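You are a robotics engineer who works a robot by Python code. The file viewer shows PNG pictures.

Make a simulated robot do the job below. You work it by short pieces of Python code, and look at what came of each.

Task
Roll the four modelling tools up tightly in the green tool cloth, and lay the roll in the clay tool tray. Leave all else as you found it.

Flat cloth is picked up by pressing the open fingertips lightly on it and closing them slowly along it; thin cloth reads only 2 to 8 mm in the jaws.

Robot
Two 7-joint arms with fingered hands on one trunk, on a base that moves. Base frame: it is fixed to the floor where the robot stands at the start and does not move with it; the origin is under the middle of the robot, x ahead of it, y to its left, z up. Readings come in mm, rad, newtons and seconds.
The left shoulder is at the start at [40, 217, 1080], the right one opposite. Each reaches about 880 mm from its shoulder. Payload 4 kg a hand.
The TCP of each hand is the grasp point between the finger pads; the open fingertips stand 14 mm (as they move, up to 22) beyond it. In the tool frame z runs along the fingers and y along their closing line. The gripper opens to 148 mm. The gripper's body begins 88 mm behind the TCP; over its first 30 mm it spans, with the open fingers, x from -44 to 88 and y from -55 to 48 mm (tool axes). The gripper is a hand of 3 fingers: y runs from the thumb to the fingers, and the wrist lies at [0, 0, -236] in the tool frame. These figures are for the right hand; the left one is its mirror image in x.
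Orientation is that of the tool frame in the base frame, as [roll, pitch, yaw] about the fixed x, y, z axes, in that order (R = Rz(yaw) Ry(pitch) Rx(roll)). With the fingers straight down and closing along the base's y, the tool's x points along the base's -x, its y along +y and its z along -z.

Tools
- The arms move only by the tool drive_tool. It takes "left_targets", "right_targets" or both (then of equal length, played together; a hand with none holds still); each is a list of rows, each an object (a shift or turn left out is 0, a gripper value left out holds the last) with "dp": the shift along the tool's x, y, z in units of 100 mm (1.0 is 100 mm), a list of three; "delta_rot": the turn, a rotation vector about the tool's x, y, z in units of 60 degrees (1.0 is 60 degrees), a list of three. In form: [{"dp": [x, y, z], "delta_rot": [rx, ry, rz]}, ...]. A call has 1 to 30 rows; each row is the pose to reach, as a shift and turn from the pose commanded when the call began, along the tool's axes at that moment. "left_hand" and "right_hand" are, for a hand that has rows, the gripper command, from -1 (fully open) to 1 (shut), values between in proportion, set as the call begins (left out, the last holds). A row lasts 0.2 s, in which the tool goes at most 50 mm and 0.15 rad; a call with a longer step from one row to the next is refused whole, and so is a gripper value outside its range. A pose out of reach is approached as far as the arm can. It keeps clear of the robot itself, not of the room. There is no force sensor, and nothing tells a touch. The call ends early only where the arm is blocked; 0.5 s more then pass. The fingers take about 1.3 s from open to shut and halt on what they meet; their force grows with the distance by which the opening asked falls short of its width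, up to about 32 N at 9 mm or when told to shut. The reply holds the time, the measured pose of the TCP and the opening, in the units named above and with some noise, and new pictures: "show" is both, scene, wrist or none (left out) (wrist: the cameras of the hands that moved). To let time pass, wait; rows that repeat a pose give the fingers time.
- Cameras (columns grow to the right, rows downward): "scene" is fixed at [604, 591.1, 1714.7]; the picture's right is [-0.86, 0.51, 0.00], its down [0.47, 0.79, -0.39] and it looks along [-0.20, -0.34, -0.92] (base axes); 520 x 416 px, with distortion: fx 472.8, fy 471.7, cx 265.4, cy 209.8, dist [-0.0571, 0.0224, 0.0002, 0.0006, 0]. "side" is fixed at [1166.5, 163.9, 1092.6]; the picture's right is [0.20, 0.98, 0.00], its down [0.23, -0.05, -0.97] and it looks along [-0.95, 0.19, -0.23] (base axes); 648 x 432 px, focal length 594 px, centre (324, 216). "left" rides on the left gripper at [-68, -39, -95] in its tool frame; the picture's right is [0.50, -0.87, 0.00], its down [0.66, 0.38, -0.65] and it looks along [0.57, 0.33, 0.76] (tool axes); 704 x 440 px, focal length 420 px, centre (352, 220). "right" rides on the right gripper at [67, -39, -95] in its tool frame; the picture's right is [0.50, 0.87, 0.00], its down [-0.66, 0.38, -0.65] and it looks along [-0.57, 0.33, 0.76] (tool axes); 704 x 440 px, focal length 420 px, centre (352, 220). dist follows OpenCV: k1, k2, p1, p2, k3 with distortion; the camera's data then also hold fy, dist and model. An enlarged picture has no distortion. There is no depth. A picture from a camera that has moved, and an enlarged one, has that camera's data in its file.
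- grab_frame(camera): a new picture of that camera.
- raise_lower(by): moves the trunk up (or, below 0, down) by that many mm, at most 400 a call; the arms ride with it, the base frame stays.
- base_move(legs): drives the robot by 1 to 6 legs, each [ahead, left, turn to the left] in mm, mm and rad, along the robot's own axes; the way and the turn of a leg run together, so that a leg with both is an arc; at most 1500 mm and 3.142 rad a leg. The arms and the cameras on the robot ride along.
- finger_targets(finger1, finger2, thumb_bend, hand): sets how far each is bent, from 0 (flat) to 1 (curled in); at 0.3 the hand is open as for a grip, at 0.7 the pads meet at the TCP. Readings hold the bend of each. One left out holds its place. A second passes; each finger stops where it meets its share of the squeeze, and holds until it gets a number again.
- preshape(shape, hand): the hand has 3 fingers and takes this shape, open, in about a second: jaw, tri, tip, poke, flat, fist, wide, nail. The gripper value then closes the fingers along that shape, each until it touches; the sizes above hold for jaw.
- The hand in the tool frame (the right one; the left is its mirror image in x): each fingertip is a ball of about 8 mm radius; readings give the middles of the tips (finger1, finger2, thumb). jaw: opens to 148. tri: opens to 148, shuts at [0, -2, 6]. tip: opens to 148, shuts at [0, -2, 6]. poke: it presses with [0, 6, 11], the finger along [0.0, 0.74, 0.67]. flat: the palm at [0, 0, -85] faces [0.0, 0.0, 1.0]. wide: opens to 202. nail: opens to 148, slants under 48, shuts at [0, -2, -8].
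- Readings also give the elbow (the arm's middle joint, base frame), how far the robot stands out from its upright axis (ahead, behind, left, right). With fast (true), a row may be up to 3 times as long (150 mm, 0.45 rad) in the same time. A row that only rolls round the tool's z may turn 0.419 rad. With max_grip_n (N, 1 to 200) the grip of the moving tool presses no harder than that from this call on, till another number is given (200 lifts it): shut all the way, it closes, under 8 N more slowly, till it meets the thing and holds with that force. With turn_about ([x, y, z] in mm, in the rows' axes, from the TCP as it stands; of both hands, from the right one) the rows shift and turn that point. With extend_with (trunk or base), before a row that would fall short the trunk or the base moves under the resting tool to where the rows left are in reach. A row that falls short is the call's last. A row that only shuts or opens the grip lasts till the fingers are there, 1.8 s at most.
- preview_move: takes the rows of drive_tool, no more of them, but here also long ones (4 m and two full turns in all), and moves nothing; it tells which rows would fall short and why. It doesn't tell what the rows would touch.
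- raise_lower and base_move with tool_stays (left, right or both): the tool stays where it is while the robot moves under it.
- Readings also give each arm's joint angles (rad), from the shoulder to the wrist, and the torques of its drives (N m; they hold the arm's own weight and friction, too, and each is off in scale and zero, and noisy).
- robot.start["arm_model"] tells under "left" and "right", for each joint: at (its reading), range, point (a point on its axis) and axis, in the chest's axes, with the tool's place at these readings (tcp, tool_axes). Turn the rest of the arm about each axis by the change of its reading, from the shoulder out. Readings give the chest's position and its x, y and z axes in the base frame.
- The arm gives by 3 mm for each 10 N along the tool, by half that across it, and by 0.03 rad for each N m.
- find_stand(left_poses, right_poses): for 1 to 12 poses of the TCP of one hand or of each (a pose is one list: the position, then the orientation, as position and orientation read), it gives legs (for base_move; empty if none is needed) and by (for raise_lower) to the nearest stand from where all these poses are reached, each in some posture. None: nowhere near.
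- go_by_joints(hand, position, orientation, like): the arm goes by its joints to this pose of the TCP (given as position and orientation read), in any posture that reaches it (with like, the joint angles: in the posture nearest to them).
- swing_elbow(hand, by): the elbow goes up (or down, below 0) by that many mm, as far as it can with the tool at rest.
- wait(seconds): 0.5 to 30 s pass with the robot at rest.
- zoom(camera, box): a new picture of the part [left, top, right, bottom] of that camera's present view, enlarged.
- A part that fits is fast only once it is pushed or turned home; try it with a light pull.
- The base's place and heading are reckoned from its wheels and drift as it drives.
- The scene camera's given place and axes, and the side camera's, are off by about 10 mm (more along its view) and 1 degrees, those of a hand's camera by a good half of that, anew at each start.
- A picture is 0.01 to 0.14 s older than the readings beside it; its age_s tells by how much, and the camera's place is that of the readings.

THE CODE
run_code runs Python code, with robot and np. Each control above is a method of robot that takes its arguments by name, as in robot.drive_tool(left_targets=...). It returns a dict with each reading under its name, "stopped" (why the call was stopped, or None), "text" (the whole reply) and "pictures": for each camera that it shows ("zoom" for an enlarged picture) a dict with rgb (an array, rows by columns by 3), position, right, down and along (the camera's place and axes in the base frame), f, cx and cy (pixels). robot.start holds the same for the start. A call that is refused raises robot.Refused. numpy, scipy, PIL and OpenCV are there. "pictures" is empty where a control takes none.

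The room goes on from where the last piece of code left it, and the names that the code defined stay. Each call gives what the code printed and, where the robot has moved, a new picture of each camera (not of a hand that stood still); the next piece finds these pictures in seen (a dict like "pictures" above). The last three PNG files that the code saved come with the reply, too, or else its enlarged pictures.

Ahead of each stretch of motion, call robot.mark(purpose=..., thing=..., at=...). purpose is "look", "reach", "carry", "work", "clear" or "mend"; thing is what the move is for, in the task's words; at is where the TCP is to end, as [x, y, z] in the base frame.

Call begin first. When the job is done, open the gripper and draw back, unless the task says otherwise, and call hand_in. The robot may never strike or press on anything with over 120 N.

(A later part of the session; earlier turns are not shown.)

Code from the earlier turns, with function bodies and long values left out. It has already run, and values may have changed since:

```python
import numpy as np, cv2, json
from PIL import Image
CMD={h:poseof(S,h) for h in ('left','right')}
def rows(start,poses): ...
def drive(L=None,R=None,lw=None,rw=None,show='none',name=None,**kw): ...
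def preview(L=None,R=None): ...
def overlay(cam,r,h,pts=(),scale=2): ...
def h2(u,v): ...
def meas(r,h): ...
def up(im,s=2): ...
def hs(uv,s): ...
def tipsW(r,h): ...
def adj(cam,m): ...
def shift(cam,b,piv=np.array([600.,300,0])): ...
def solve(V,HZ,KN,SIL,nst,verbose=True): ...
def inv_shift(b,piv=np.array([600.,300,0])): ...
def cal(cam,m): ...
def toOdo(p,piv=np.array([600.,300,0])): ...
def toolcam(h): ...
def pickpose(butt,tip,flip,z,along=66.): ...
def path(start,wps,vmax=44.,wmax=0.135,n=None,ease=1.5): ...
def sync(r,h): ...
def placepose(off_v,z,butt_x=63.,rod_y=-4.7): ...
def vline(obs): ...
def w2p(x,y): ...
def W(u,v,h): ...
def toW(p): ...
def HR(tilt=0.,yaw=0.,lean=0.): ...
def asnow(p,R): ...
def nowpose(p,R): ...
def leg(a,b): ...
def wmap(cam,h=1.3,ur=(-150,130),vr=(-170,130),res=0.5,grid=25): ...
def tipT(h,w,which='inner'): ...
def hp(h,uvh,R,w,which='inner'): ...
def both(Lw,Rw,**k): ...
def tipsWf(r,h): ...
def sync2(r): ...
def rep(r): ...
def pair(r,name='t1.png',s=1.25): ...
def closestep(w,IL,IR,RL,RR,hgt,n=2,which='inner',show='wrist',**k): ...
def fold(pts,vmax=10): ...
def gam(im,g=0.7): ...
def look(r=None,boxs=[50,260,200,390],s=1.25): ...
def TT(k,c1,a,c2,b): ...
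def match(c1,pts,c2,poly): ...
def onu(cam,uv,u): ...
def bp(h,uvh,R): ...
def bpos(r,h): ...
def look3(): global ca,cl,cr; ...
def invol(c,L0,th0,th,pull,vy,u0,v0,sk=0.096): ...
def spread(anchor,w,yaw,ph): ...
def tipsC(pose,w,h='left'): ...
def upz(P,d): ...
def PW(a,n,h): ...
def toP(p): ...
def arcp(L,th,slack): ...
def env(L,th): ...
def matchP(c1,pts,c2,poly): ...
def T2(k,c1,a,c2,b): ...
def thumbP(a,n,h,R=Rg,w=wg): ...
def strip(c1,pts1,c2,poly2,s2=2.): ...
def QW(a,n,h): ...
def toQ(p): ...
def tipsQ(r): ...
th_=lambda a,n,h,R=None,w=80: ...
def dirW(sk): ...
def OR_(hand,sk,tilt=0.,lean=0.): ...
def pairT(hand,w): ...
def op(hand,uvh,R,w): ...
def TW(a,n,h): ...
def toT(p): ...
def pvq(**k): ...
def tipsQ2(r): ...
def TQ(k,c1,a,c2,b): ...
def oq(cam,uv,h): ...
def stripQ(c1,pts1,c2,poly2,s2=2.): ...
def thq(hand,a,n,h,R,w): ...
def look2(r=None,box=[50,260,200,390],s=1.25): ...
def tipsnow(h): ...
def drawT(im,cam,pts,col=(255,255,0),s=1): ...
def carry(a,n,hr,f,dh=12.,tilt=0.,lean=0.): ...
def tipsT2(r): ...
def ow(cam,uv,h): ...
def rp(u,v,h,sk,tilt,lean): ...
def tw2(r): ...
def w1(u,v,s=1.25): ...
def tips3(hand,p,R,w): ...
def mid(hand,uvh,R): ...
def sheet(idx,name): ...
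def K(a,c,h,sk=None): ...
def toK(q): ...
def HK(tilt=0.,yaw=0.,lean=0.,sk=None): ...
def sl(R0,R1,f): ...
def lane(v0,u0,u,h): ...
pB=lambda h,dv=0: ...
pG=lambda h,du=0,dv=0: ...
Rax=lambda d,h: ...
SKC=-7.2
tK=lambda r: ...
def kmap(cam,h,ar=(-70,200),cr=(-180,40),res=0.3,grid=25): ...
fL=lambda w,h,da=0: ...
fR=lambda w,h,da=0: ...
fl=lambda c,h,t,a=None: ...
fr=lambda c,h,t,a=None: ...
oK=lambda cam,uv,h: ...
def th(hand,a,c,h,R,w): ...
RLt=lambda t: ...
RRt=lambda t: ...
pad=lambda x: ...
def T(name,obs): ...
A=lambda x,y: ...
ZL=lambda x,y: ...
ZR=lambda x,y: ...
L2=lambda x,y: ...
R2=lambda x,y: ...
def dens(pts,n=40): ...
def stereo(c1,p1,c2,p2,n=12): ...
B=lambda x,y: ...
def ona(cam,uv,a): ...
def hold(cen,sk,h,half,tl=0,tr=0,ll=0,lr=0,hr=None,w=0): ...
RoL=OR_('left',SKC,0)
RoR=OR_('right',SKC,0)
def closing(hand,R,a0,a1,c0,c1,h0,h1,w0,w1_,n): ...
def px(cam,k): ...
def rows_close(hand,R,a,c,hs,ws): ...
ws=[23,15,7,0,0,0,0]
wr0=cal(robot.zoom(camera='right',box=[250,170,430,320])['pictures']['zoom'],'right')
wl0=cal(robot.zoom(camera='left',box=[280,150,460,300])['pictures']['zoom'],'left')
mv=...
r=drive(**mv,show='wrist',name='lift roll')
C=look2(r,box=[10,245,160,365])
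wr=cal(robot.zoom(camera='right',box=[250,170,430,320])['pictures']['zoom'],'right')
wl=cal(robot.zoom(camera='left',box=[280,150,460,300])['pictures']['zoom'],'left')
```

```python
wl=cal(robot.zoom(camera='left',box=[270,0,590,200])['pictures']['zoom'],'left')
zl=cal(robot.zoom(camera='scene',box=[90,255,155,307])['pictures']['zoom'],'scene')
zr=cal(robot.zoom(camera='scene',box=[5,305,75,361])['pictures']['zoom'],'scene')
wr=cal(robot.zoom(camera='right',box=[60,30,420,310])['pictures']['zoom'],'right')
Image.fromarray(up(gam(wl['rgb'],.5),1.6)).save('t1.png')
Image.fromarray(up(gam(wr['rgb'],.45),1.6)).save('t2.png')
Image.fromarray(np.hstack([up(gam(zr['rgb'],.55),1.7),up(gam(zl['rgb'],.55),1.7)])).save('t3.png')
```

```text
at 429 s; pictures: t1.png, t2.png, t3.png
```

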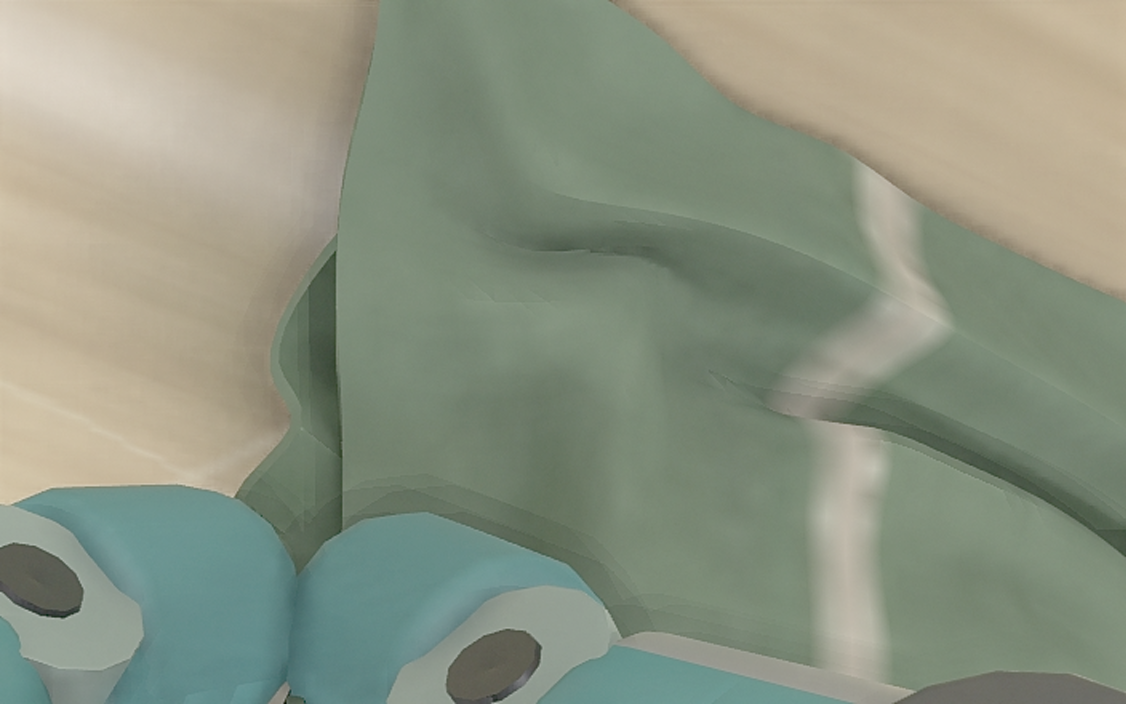

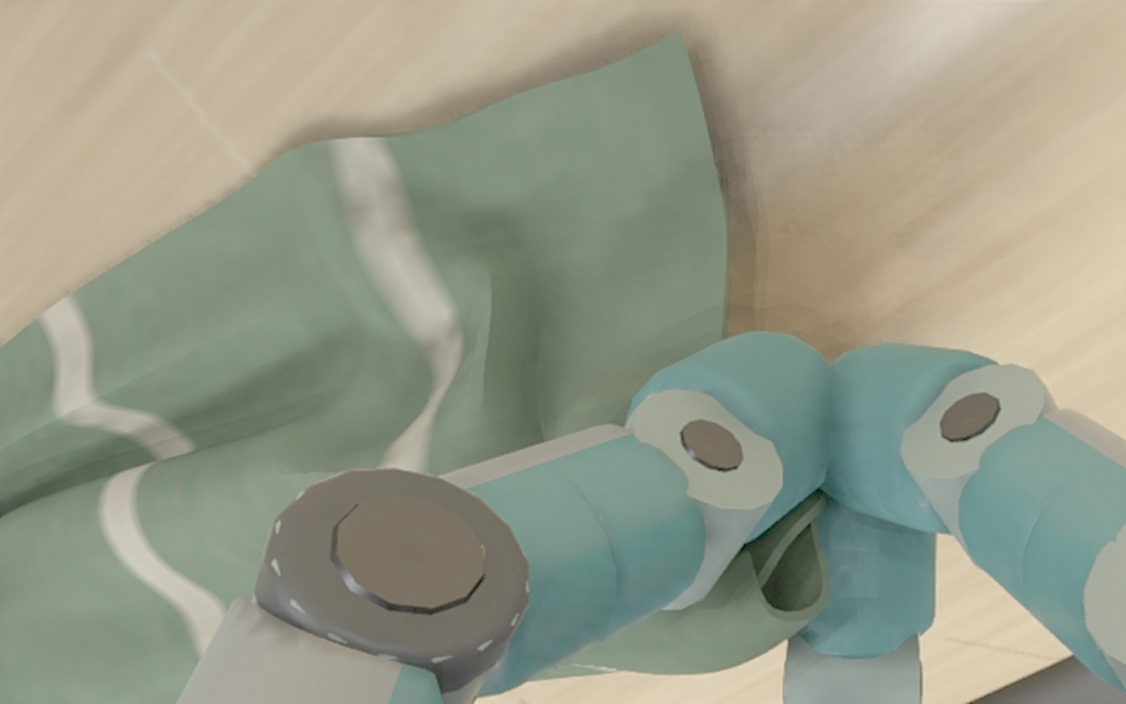

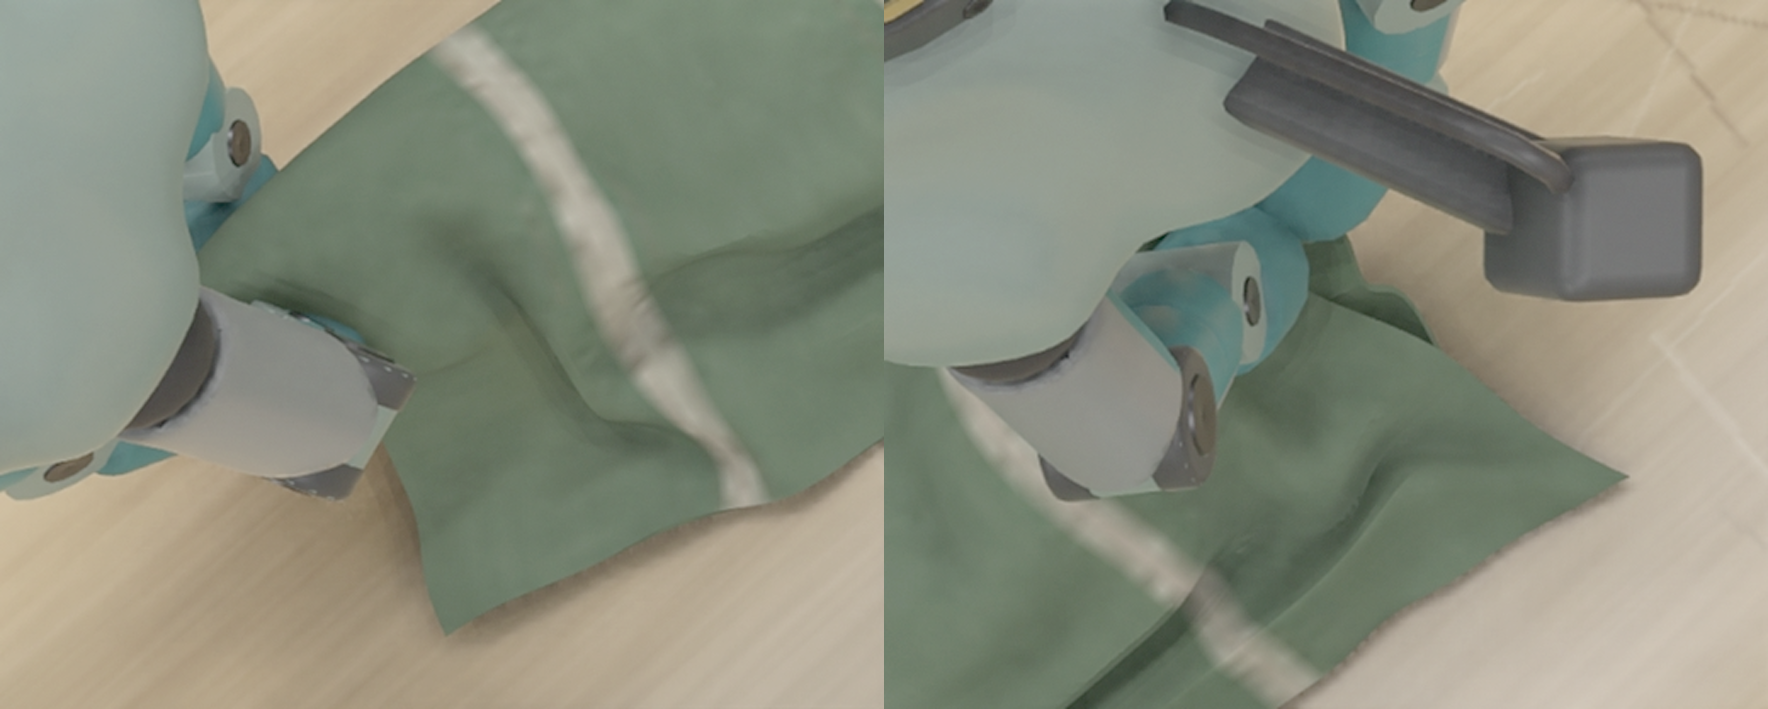

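```python
T('L back fold top',[(wl,B(337,235)),(zl,ZL(1437,343))])
T('L bottom edge kink',[(wl,B(297,427)),(zl,ZL(1362,280))])
print([ (k,px(wr,k)) for k in [(160,-68,3),(160,-75,3),(160,-85,2),(165,-60,3)]])
print('s1'); stereo(wl,[B(850,660),B(845,540),B(848,440)],C['scene'],[h2(600,268),h2(630,295),h2(680,335),h2(718,368)],n=5)
print('mid'); stereo(wr,[B(210,640),B(180,595),B(130,550),B(115,500),B(130,470)],C['scene'],[h2(425,318),h2(455,385),h2(490,440),h2(530,490)],n=7)
print('mid L'); stereo(C['left'],[w1(775,298),w1(790,270),w1(785,248)],C['scene'],[h2(425,318),h2(455,385),h2(490,440),h2(530,490)],n=4)
print('s3'); stereo(wr,[B(405,465),B(430,410),B(448,360),B(430,310),B(385,240),B(360,150)],zr,[ZR(460,45),ZR(540,140),ZR(590,230),ZR(630,320),ZR(680,400),ZR(735,460),ZR(745,500)],n=8)
print('s3 L'); stereo(C['left'],[w1(845,440),w1(865,415),w1(878,395)],zr,[ZR(460,45),ZR(540,140),ZR(590,230),ZR(630,320)],n=3)
Image.fromarray(kmap(C['scene'],15,ar=(-70,210),cr=(-130,20),res=0.22)).save('t1.png')
```

```text
L back fold top [-42.2 -52.5  15.8] [1.3 1.3]
L bottom edge kink [-38.1 -66.2  19.1] [0.2 0.2]
[((160, -68, 3), (811, 233)), ((160, -75, 3), (837, 272)), ((160, -85, 2), (871, 321)), ((165, -60, 3), (812, 168))]
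s1
   [  4.4 -52.7  39.3] 0.0
   [  3.7 -50.5  34.9] 0.0
   [  3.3 -48.4  30.1] 0.0
   [  2.7 -45.8  25.5] 0.0
   [  2.2 -43.2  21. ] 0.0
mid
   [ 58.  -67.2  32. ] 0.0
   [ 58.2 -62.6  30.1] 0.0
   [ 58.4 -57.9  28.7] 0.0
   [ 58.  -53.4  27.7] 0.0
   [ 57.8 -49.4  25.5] 0.0
   [ 57.9 -45.7  22.1] 0.0
   [ 58.5 -44.6  16.8] 0.0
mid L
   [ 57.9 -54.6  29.6] 0.0
   [ 57.7 -50.5  27.2] 0.0
   [ 57.8 -46.9  23.9] 0.1
   [ 58.5 -45.2  17.6] 0.0
s3
   [110.3 -55.5  35.7] 0.1
   [112.3 -54.3  29.3] 0.1
   [114.3 -52.7  22.8] 0.1
   [115.3 -48.8  18.1] 0.1
   [115.7 -43.3  15.6] 0.1
   [115.4 -37.9  13.2] 0.1
   [115.4 -33.1   8.2] 0.1
   [116.8 -28.1   5. ] 0.1
s3 L
   [107.5 -77.1  45.6] 0.0
   [108.  -69.6  42. ] 0.0
   [109.2 -62.7  37.6] 0.0
at 429 s; pictures: t1.png
```

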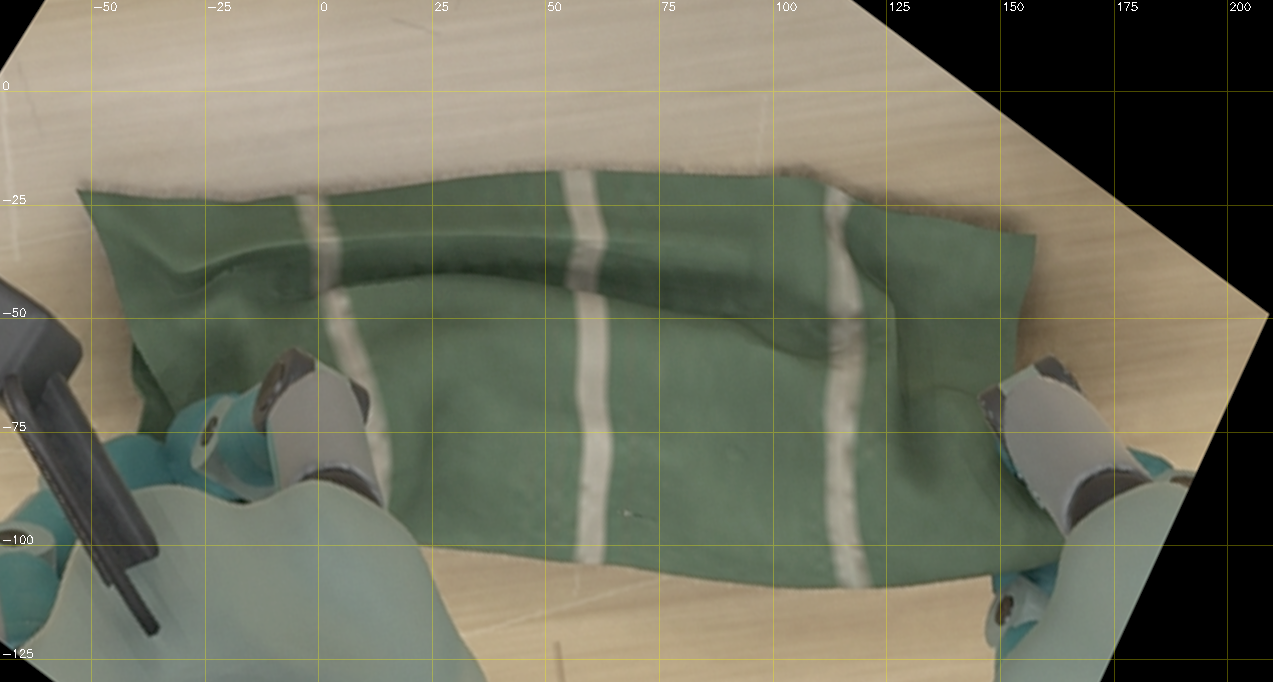

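```python
mv=dict(L=path(CMD['left'],[op('left',K(-28,-78,15),RoL,0)],n=4),R=path(CMD['right'],[op('right',K(155,-80.5,15),RoR,0)],n=4))
robot.mark(purpose='mend',thing='left end of the roll: set down to take all layers',at=mv['L'][-1][0].tolist())
r=drive(**mv,name='set down for left regrip')
Lw=[op('left',K(-30,-76,27),RoL,45),op('left',K(-30.5,-72.5,26),RoL,70),op('left',K(-30.5,-72.5,19),RoL,70)]
r=drive(L=path(CMD['left'],Lw,n=5,ease=1.0),lw=70,max_grip_n=200,show='wrist',name='open left end')
print(tK(r),r['left_grip_width'],r['right_grip_width'],r['right_bend'])
C=look2(r,box=[10,245,160,365])
wl=cal(robot.zoom(camera='left',box=[290,60,610,320])['pictures']['zoom'],'left')
Image.fromarray(up(gam(wl['rgb'],.5),1.6)).save('t3.png')
```

```text
{'left': [[-93.8, -73.6, 18.6], [-30.3, -112.6, 19.1], [-30.3, -36.8, 18.5]], 'right': [[163.5, -80.7, 15.5], [155.8, -89.0, 16.4], [154.7, -73.1, 15.8]]} 69.5 0.1 [0.71, 0.69, 0.7]
at 432 s; pictures: scene, right, left, side, t1.png, t2.png, t3.png
```

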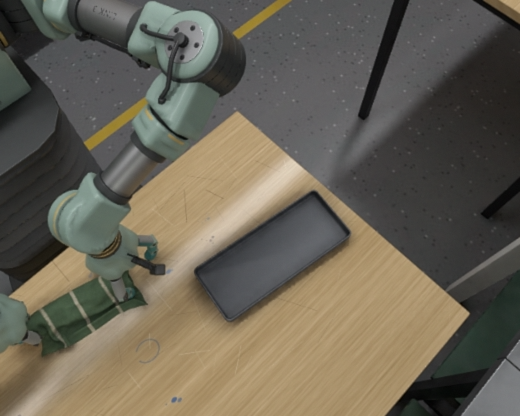

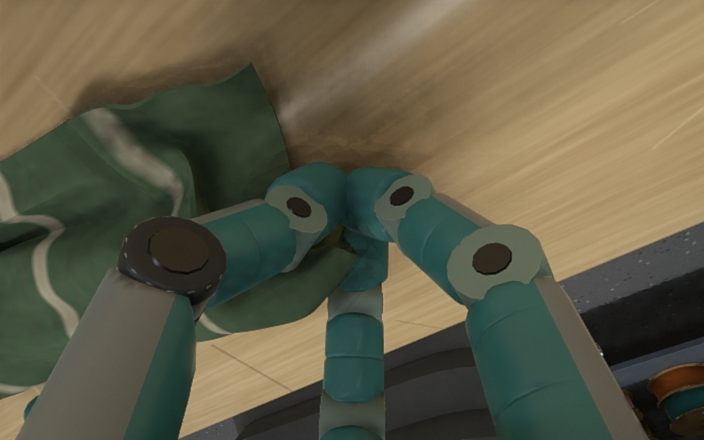

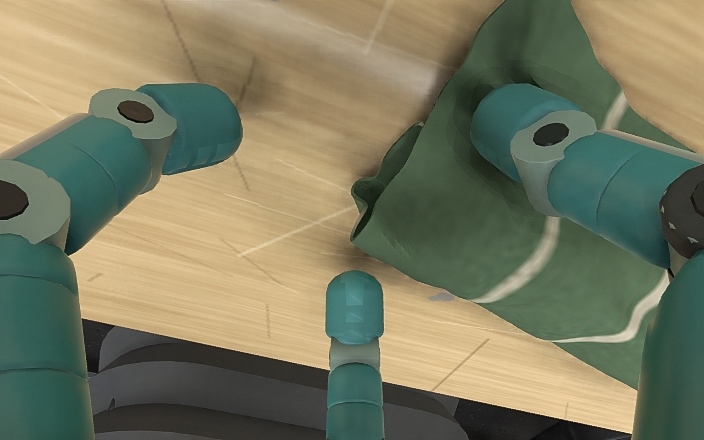

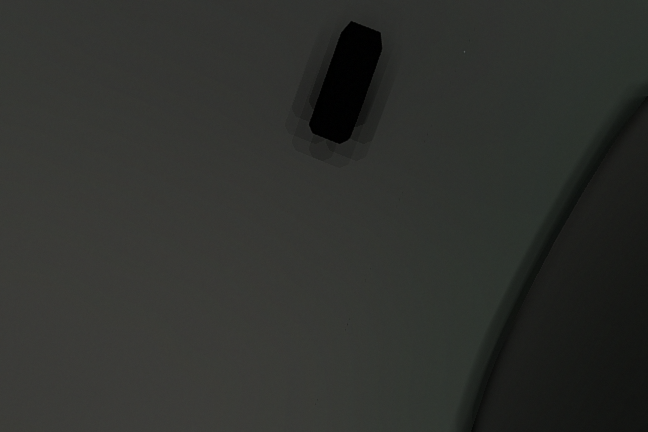

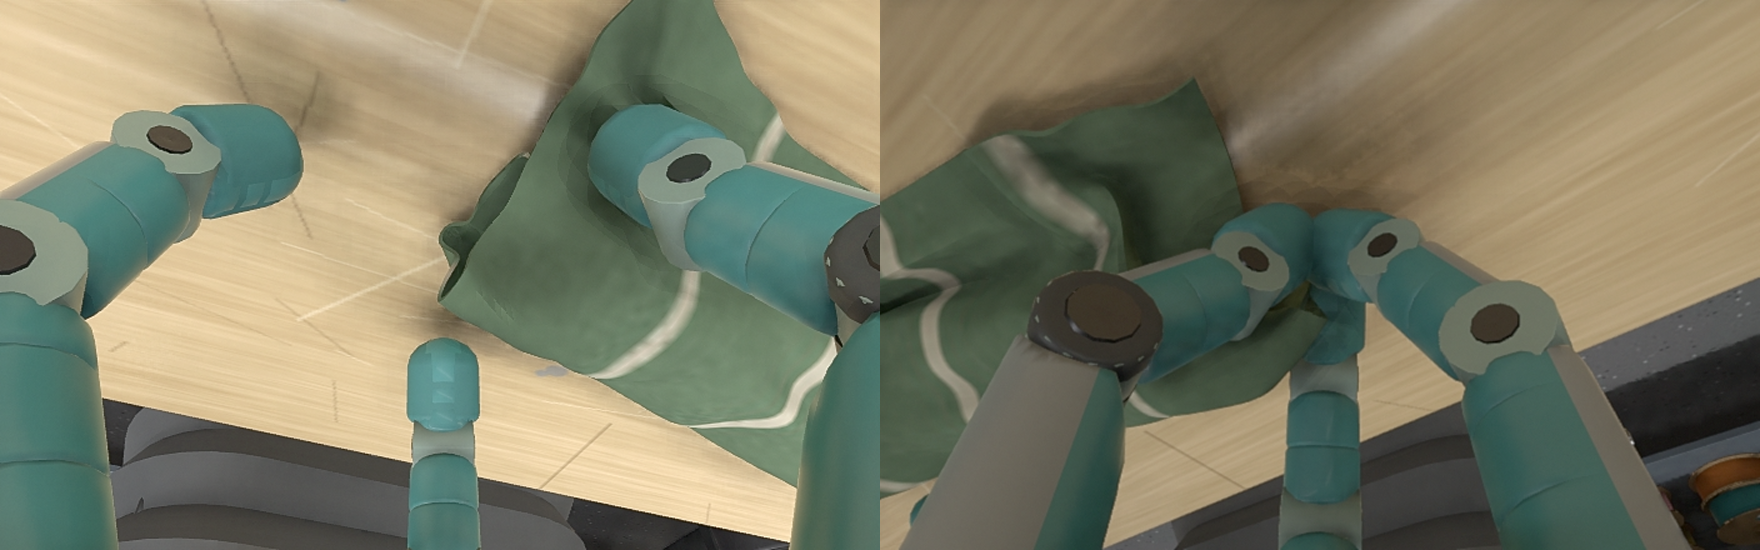

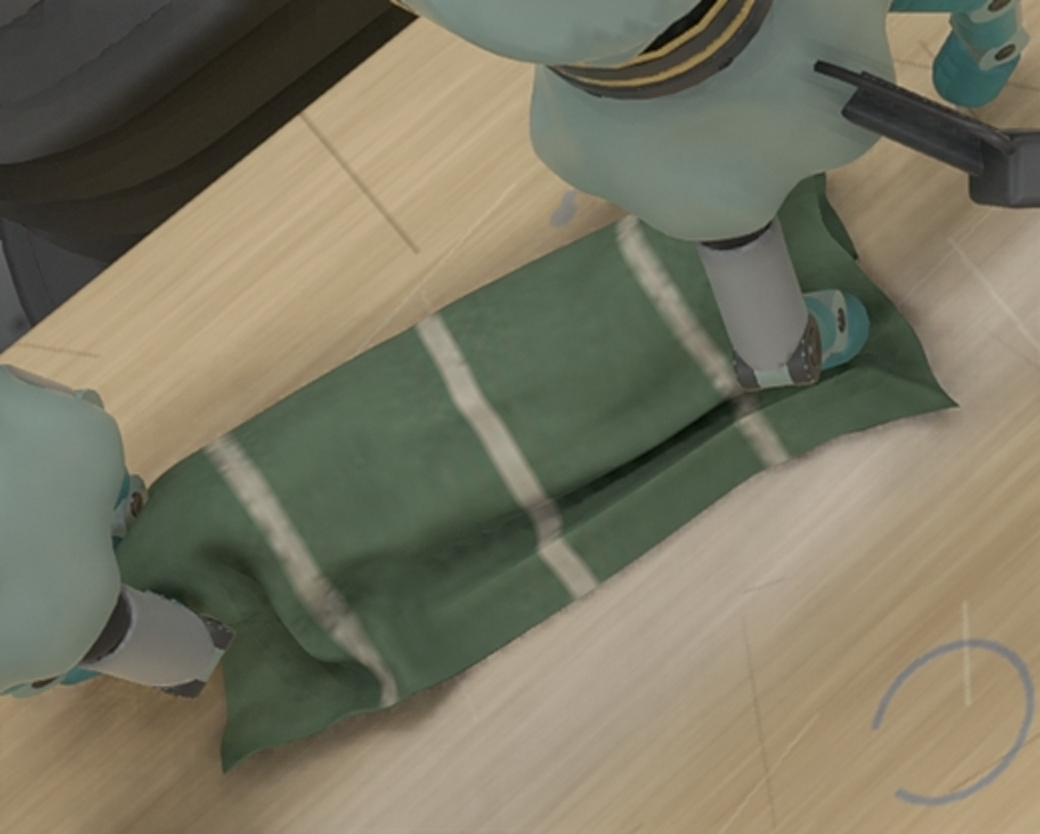

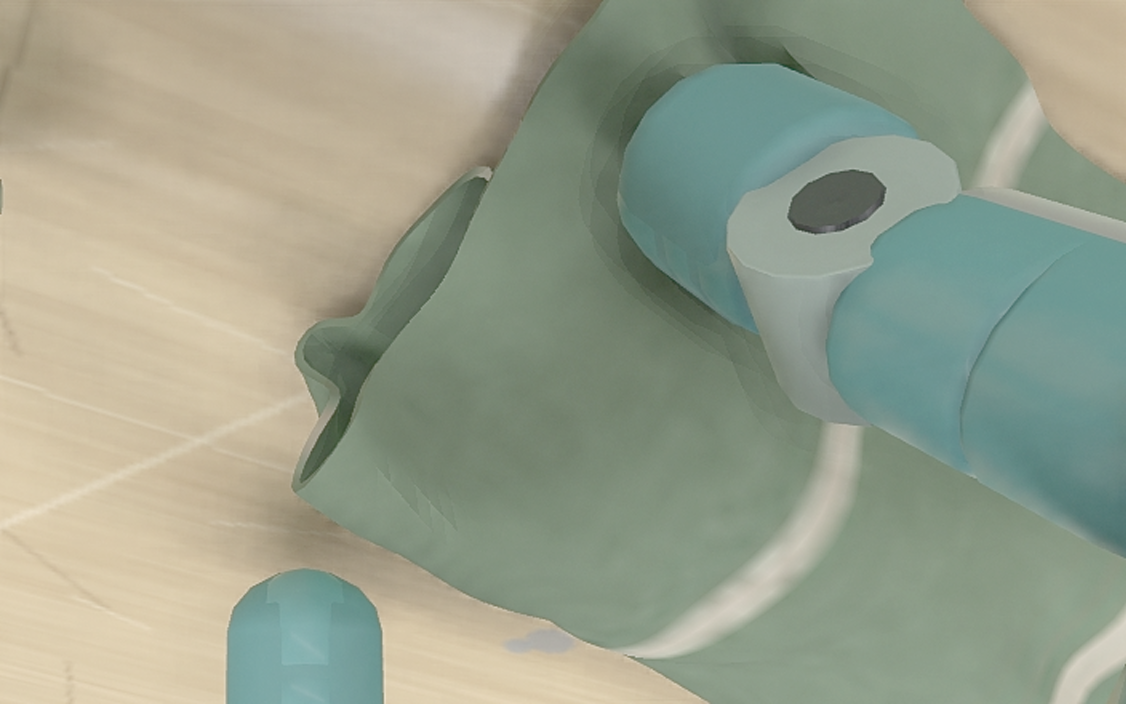

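```python
T('back fold',[(wl,B(489,170)),(C['scene'],h2(857,258))])
T('front top',[(wl,B(296,488)),(C['scene'],h2(824,173))])
print('back fold',[oK(wl,B(489,170),h) for h in (2,6,10,14)])
print('bump',[oK(wl,B(298,355),h) for h in (2,6,10,14)],'front',[oK(wl,B(296,488),h) for h in (10,15,20)])
print('outer edge',[oK(wl,B(*q),h) for q,h in (((600,5),3),((540,90),6),((490,180),12),((440,280),14))])
print('s1'); stereo(C['left'],[w1(600,377),w1(640,355),w1(680,315),w1(690,275)],C['scene'],[h2(628,222),h2(650,270),h2(700,340),h2(735,395)],n=6)
print('mid'); stereo(C['right'],[w1(972-880,415),w1(940-880,365),w1(930-880,320),w1(945-880,285)],C['scene'],[h2(425,318),h2(460,385),h2(495,440),h2(535,500)],n=6)
print('mid L'); stereo(C['left'],[w1(700,427),w1(750,423),w1(790,415),w1(800,385),w1(830,350)],C['scene'],[h2(425,318),h2(460,385),h2(495,440),h2(535,500)],n=6)
Image.fromarray(kmap(C['scene'],12,ar=(-70,210),cr=(-130,20),res=0.22)).save('t1.png')
```

```text
back fold [-42.4 -51.5   2.9] [0.3 0.3]
front top [-53.2 -65.8  42.6] [4.4 4.4]
back fold [[-42.1, -51.5, 2.0], [-43.8, -50.1, 6.0], [-45.5, -48.6, 10.0], [-47.2, -47.1, 14.0]]
bump [[-47.6, -83.5, 2.0], [-49.1, -80.9, 6.0], [-50.6, -78.4, 10.0], [-52.1, -75.7, 14.0]] front [[-40.4, -96.6, 10.0], [-42.7, -92.5, 15.0], [-45.2, -88.4, 20.0]]
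outer edge [[-43.6, -31.4, 3.0], [-44.6, -40.4, 6.0], [-45.6, -48.7, 12.0], [-44.1, -59.9, 14.0]]
s1
   [  0.8 -84.6  28.4] 0.0
   [  1.5 -76.5  29.3] 0.1
   [  1.7 -68.7  29.6] 0.0
   [  1.4 -61.6  29. ] 0.0
   [  1.4 -55.9  26.2] 0.0
   [  1.8 -51.5  20.5] 0.0
mid
   [ 57.2 -68.3  30.7] 0.0
   [ 57.7 -61.4  27.5] 0.0
   [ 58.  -54.7  24.3] 0.0
   [ 58.6 -49.1  19.1] 0.1
   [ 59.5 -44.9  13.2] 0.1
   [ 60.8 -43.8   5.9] 1.3
mid L
   [ 59.3 -98.7  16.4] 0.0
   [ 58.7 -87.6  22. ] 0.1
   [ 58.2 -77.5  26.3] 0.0
   [ 58.  -68.8  26.7] 0.1
   [ 58.8 -61.5  21. ] 0.0
   [ 59.  -53.   17.9] 0.0
at 432 s; pictures: t1.png
```

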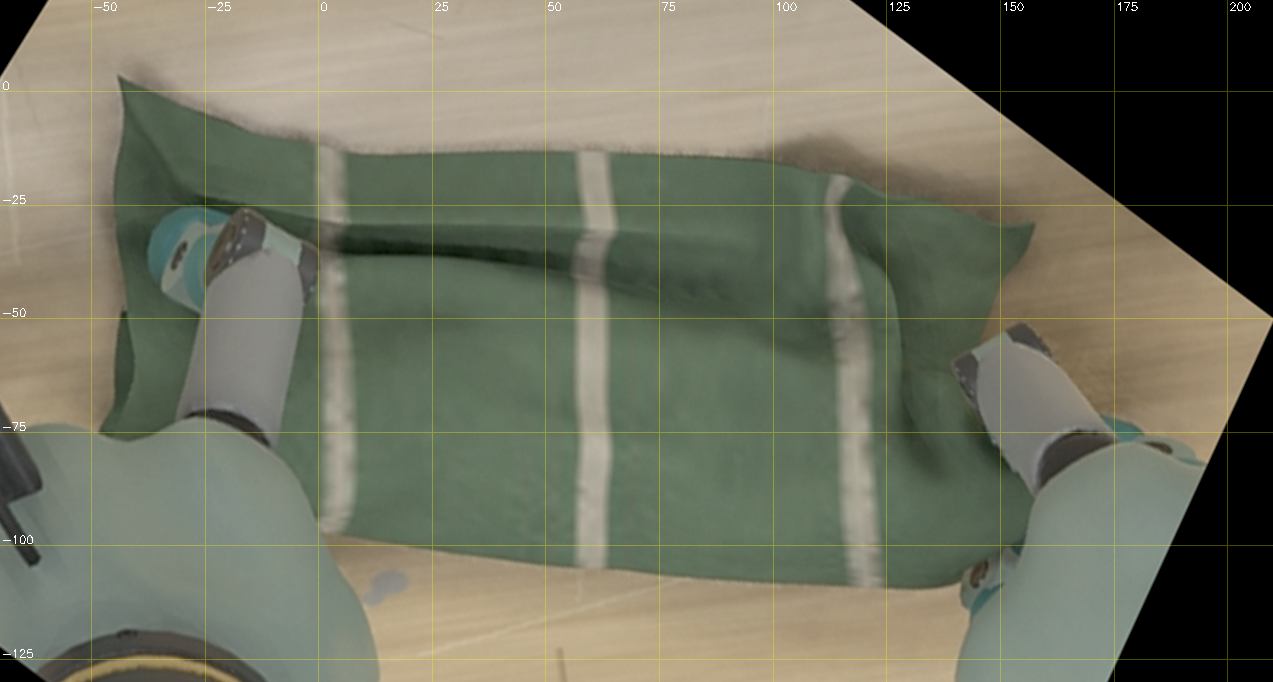

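```python
RoL2=OR_('left',SKC,0,2.0)
print([toK(t).round(1).tolist() for t in tips3('left',*op('left',K(-30,-72.5,8.0),RoL2,70),70)])
robot.mark(purpose='mend',thing='left end of the roll: pinch all layers',at=op('left',K(-29.5,-73,11),RoL,0)[0].tolist())
r=drive(L=path(CMD['left'],[op('left',K(-30,-72.5,8.2),RoL2,70)],n=3),name='press left end')
print(tK(r))
```

```text
[[-94.5, -72.5, 10.3], [-30.0, -109.7, 8.0], [-30.0, -35.2, 8.0]]
{'left': [[-91.7, -74.0, 12.0], [-28.3, -113.2, 10.6], [-28.1, -37.4, 10.0]], 'right': [[163.4, -80.9, 15.7], [155.8, -89.3, 16.6], [154.7, -73.4, 16.0]]}
at 433 s; pictures: scene, left, side
```

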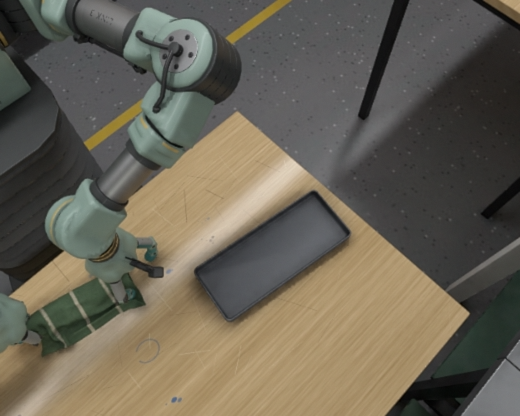

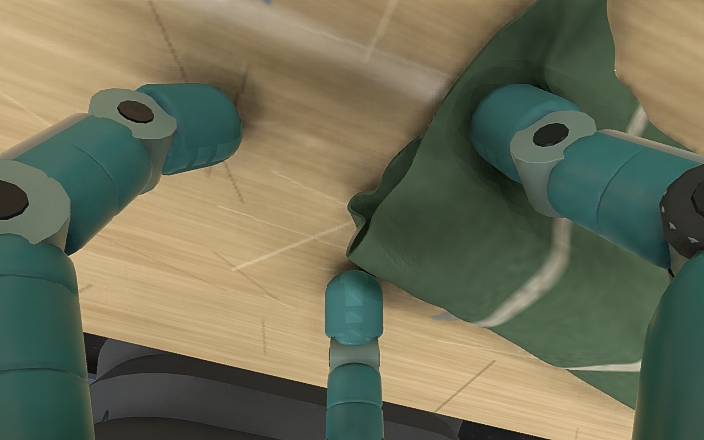

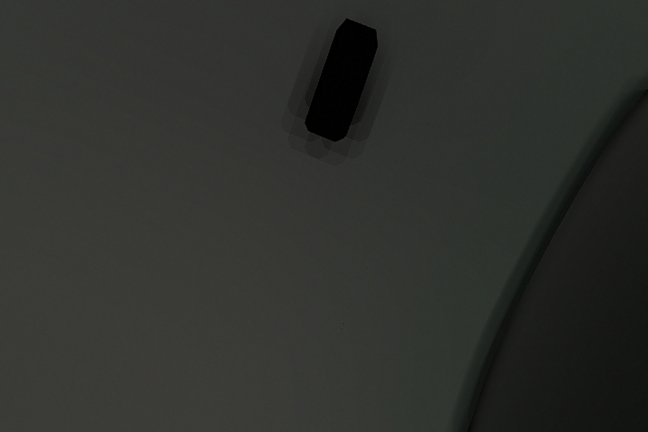

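```python
ws=[62,54,46,38,30,22,14,7,0,0,0,0,0]
hs=[7.2,6.8,6.6,6.6,6.6,6.6,6.6,6.8,7.2,8.0,9.2,10.5,11.5]
L=[op('left',K(-30,-72.5,h),RoL2,w) for h,w in zip(hs,ws)]
r=drive(L=L,lw=0,max_grip_n=14,show='wrist',name='close left end again')
print(tK(r),r['left_grip_width'],r['right_grip_width'],r['left_bend'],r['time_s'])
C=look2(r,box=[10,245,160,365])
wl=cal(robot.zoom(camera='left',box=[260,90,560,320])['pictures']['zoom'],'left')
Image.fromarray(up(gam(wl['rgb'],.5),1.6)).save('t3.png')
```

```text
{'left': [[-40.4, -72.1, 9.3], [-25.9, -86.3, 10.9], [-29.6, -65.2, 10.3]], 'right': [[163.5, -80.8, 15.7], [156.4, -88.4, 17.6], [154.8, -73.2, 16.0]]} 0.3 0.1 [0.69, 0.65, 0.7] 436.2
at 437 s; pictures: scene, left, side, t1.png, t2.png, t3.png
```

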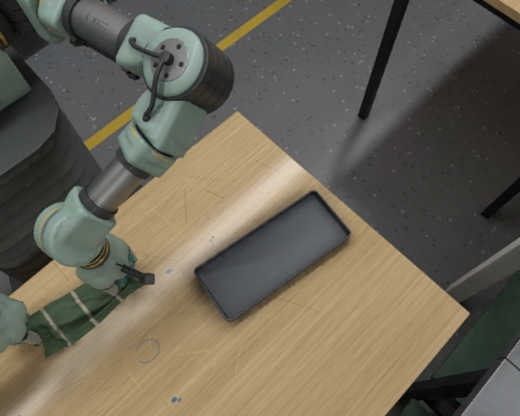

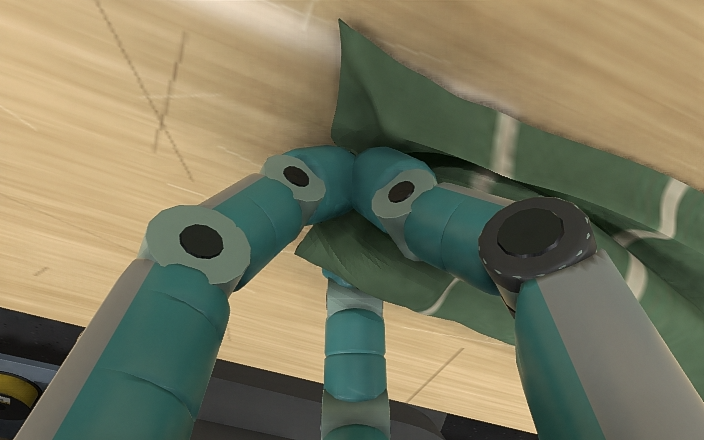

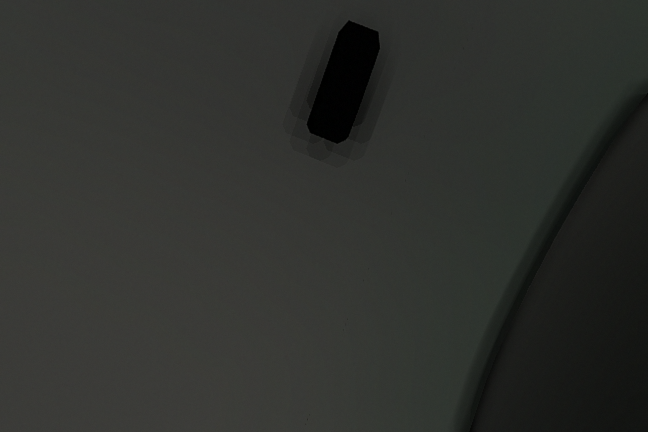

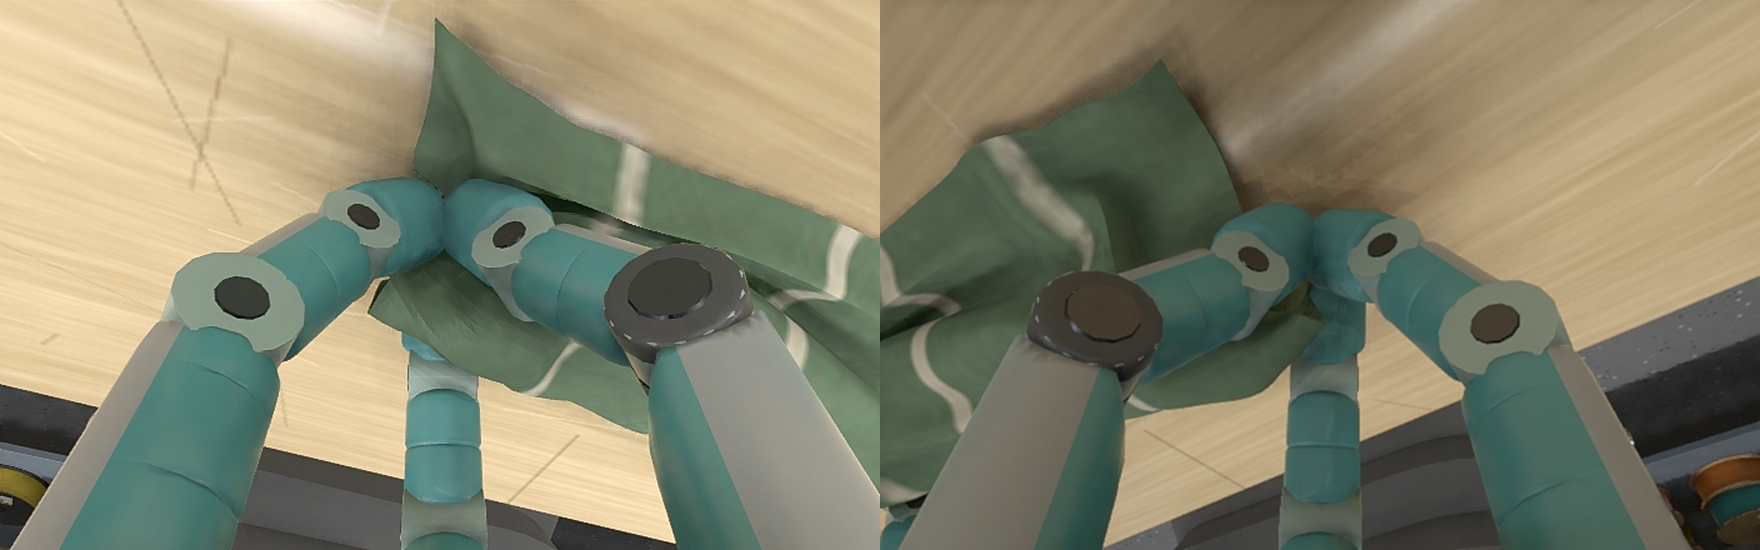

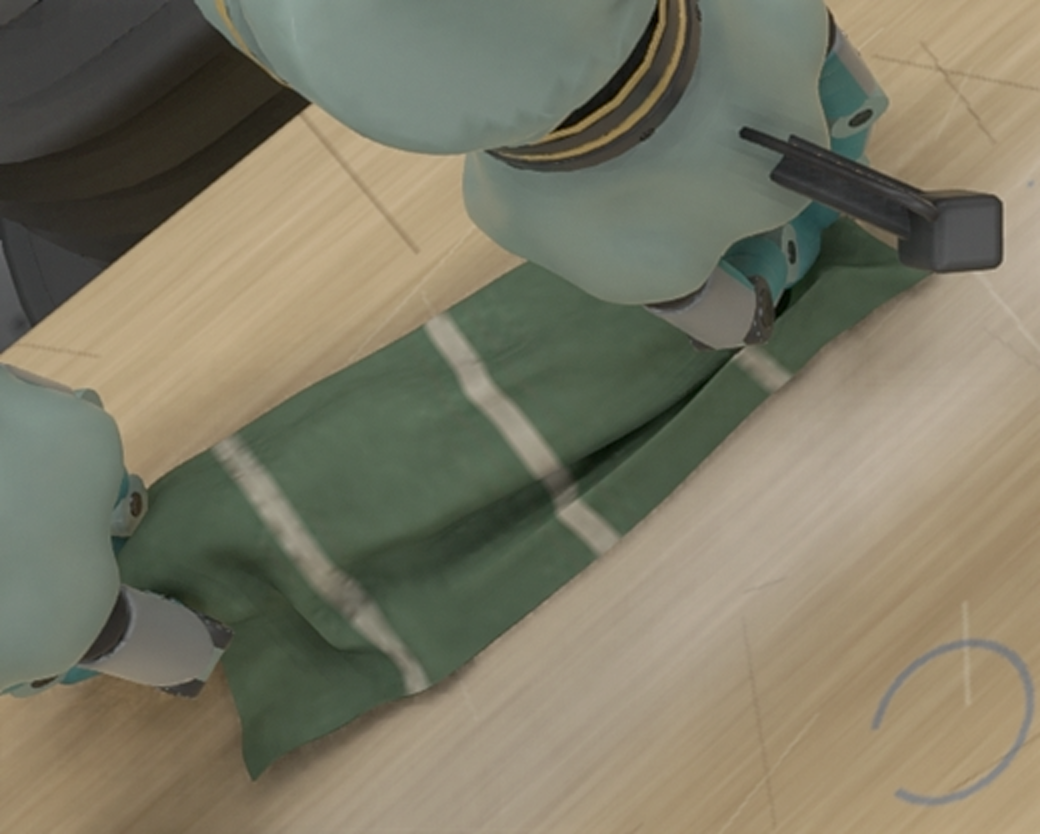

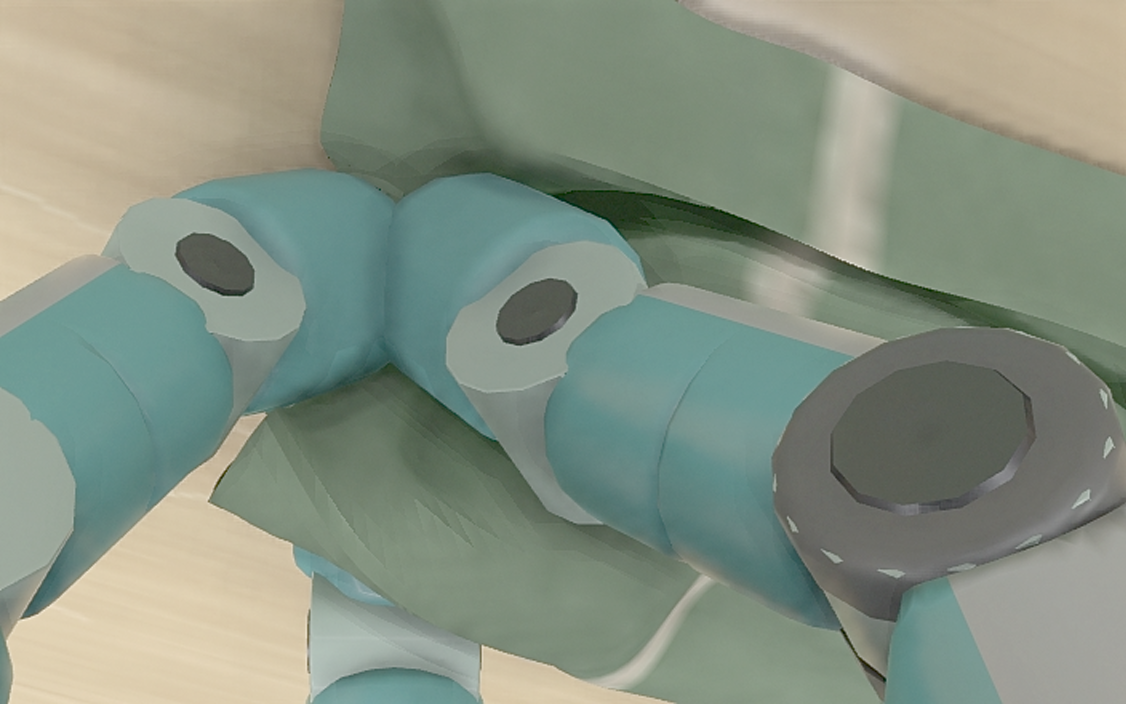

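```python
mv=dict(L=path(CMD['left'],[op('left',K(-29,-73,44),RoL2,0)],n=6),R=path(CMD['right'],[op('right',K(154.5,-80,45),RoR,0)],n=6))
robot.mark(purpose='carry',thing='the roll',at=mv['R'][-1][0].tolist())
r=drive(**mv,show='wrist',name='lift roll 2')
print(tK(r),r['left_grip_width'],r['right_grip_width'],r['left_bend'],r['right_bend'],r['time_s'])
C=look2(r,box=[10,245,160,365])
wr=cal(robot.zoom(camera='right',box=[200,110,460,320])['pictures']['zoom'],'right')
wl=cal(robot.zoom(camera='left',box=[260,90,520,300])['pictures']['zoom'],'left')
Image.fromarray(np.hstack([up(gam(wl['rgb'],.5),1.25),up(gam(wr['rgb'],.45),1.25)])).save('t3.png')
```

```text
{'left': [[-37.6, -74.4, 41.8], [-24.4, -85.1, 42.6], [-28.2, -68.5, 43.5]], 'right': [[163.5, -81.0, 41.8], [156.4, -88.6, 43.8], [154.8, -73.4, 42.1]]} 0.3 0.1 [0.7, 0.67, 0.7] [0.71, 0.69, 0.7] 439.1
at 440 s; pictures: scene, right, left, side, t1.png, t2.png, t3.png
```

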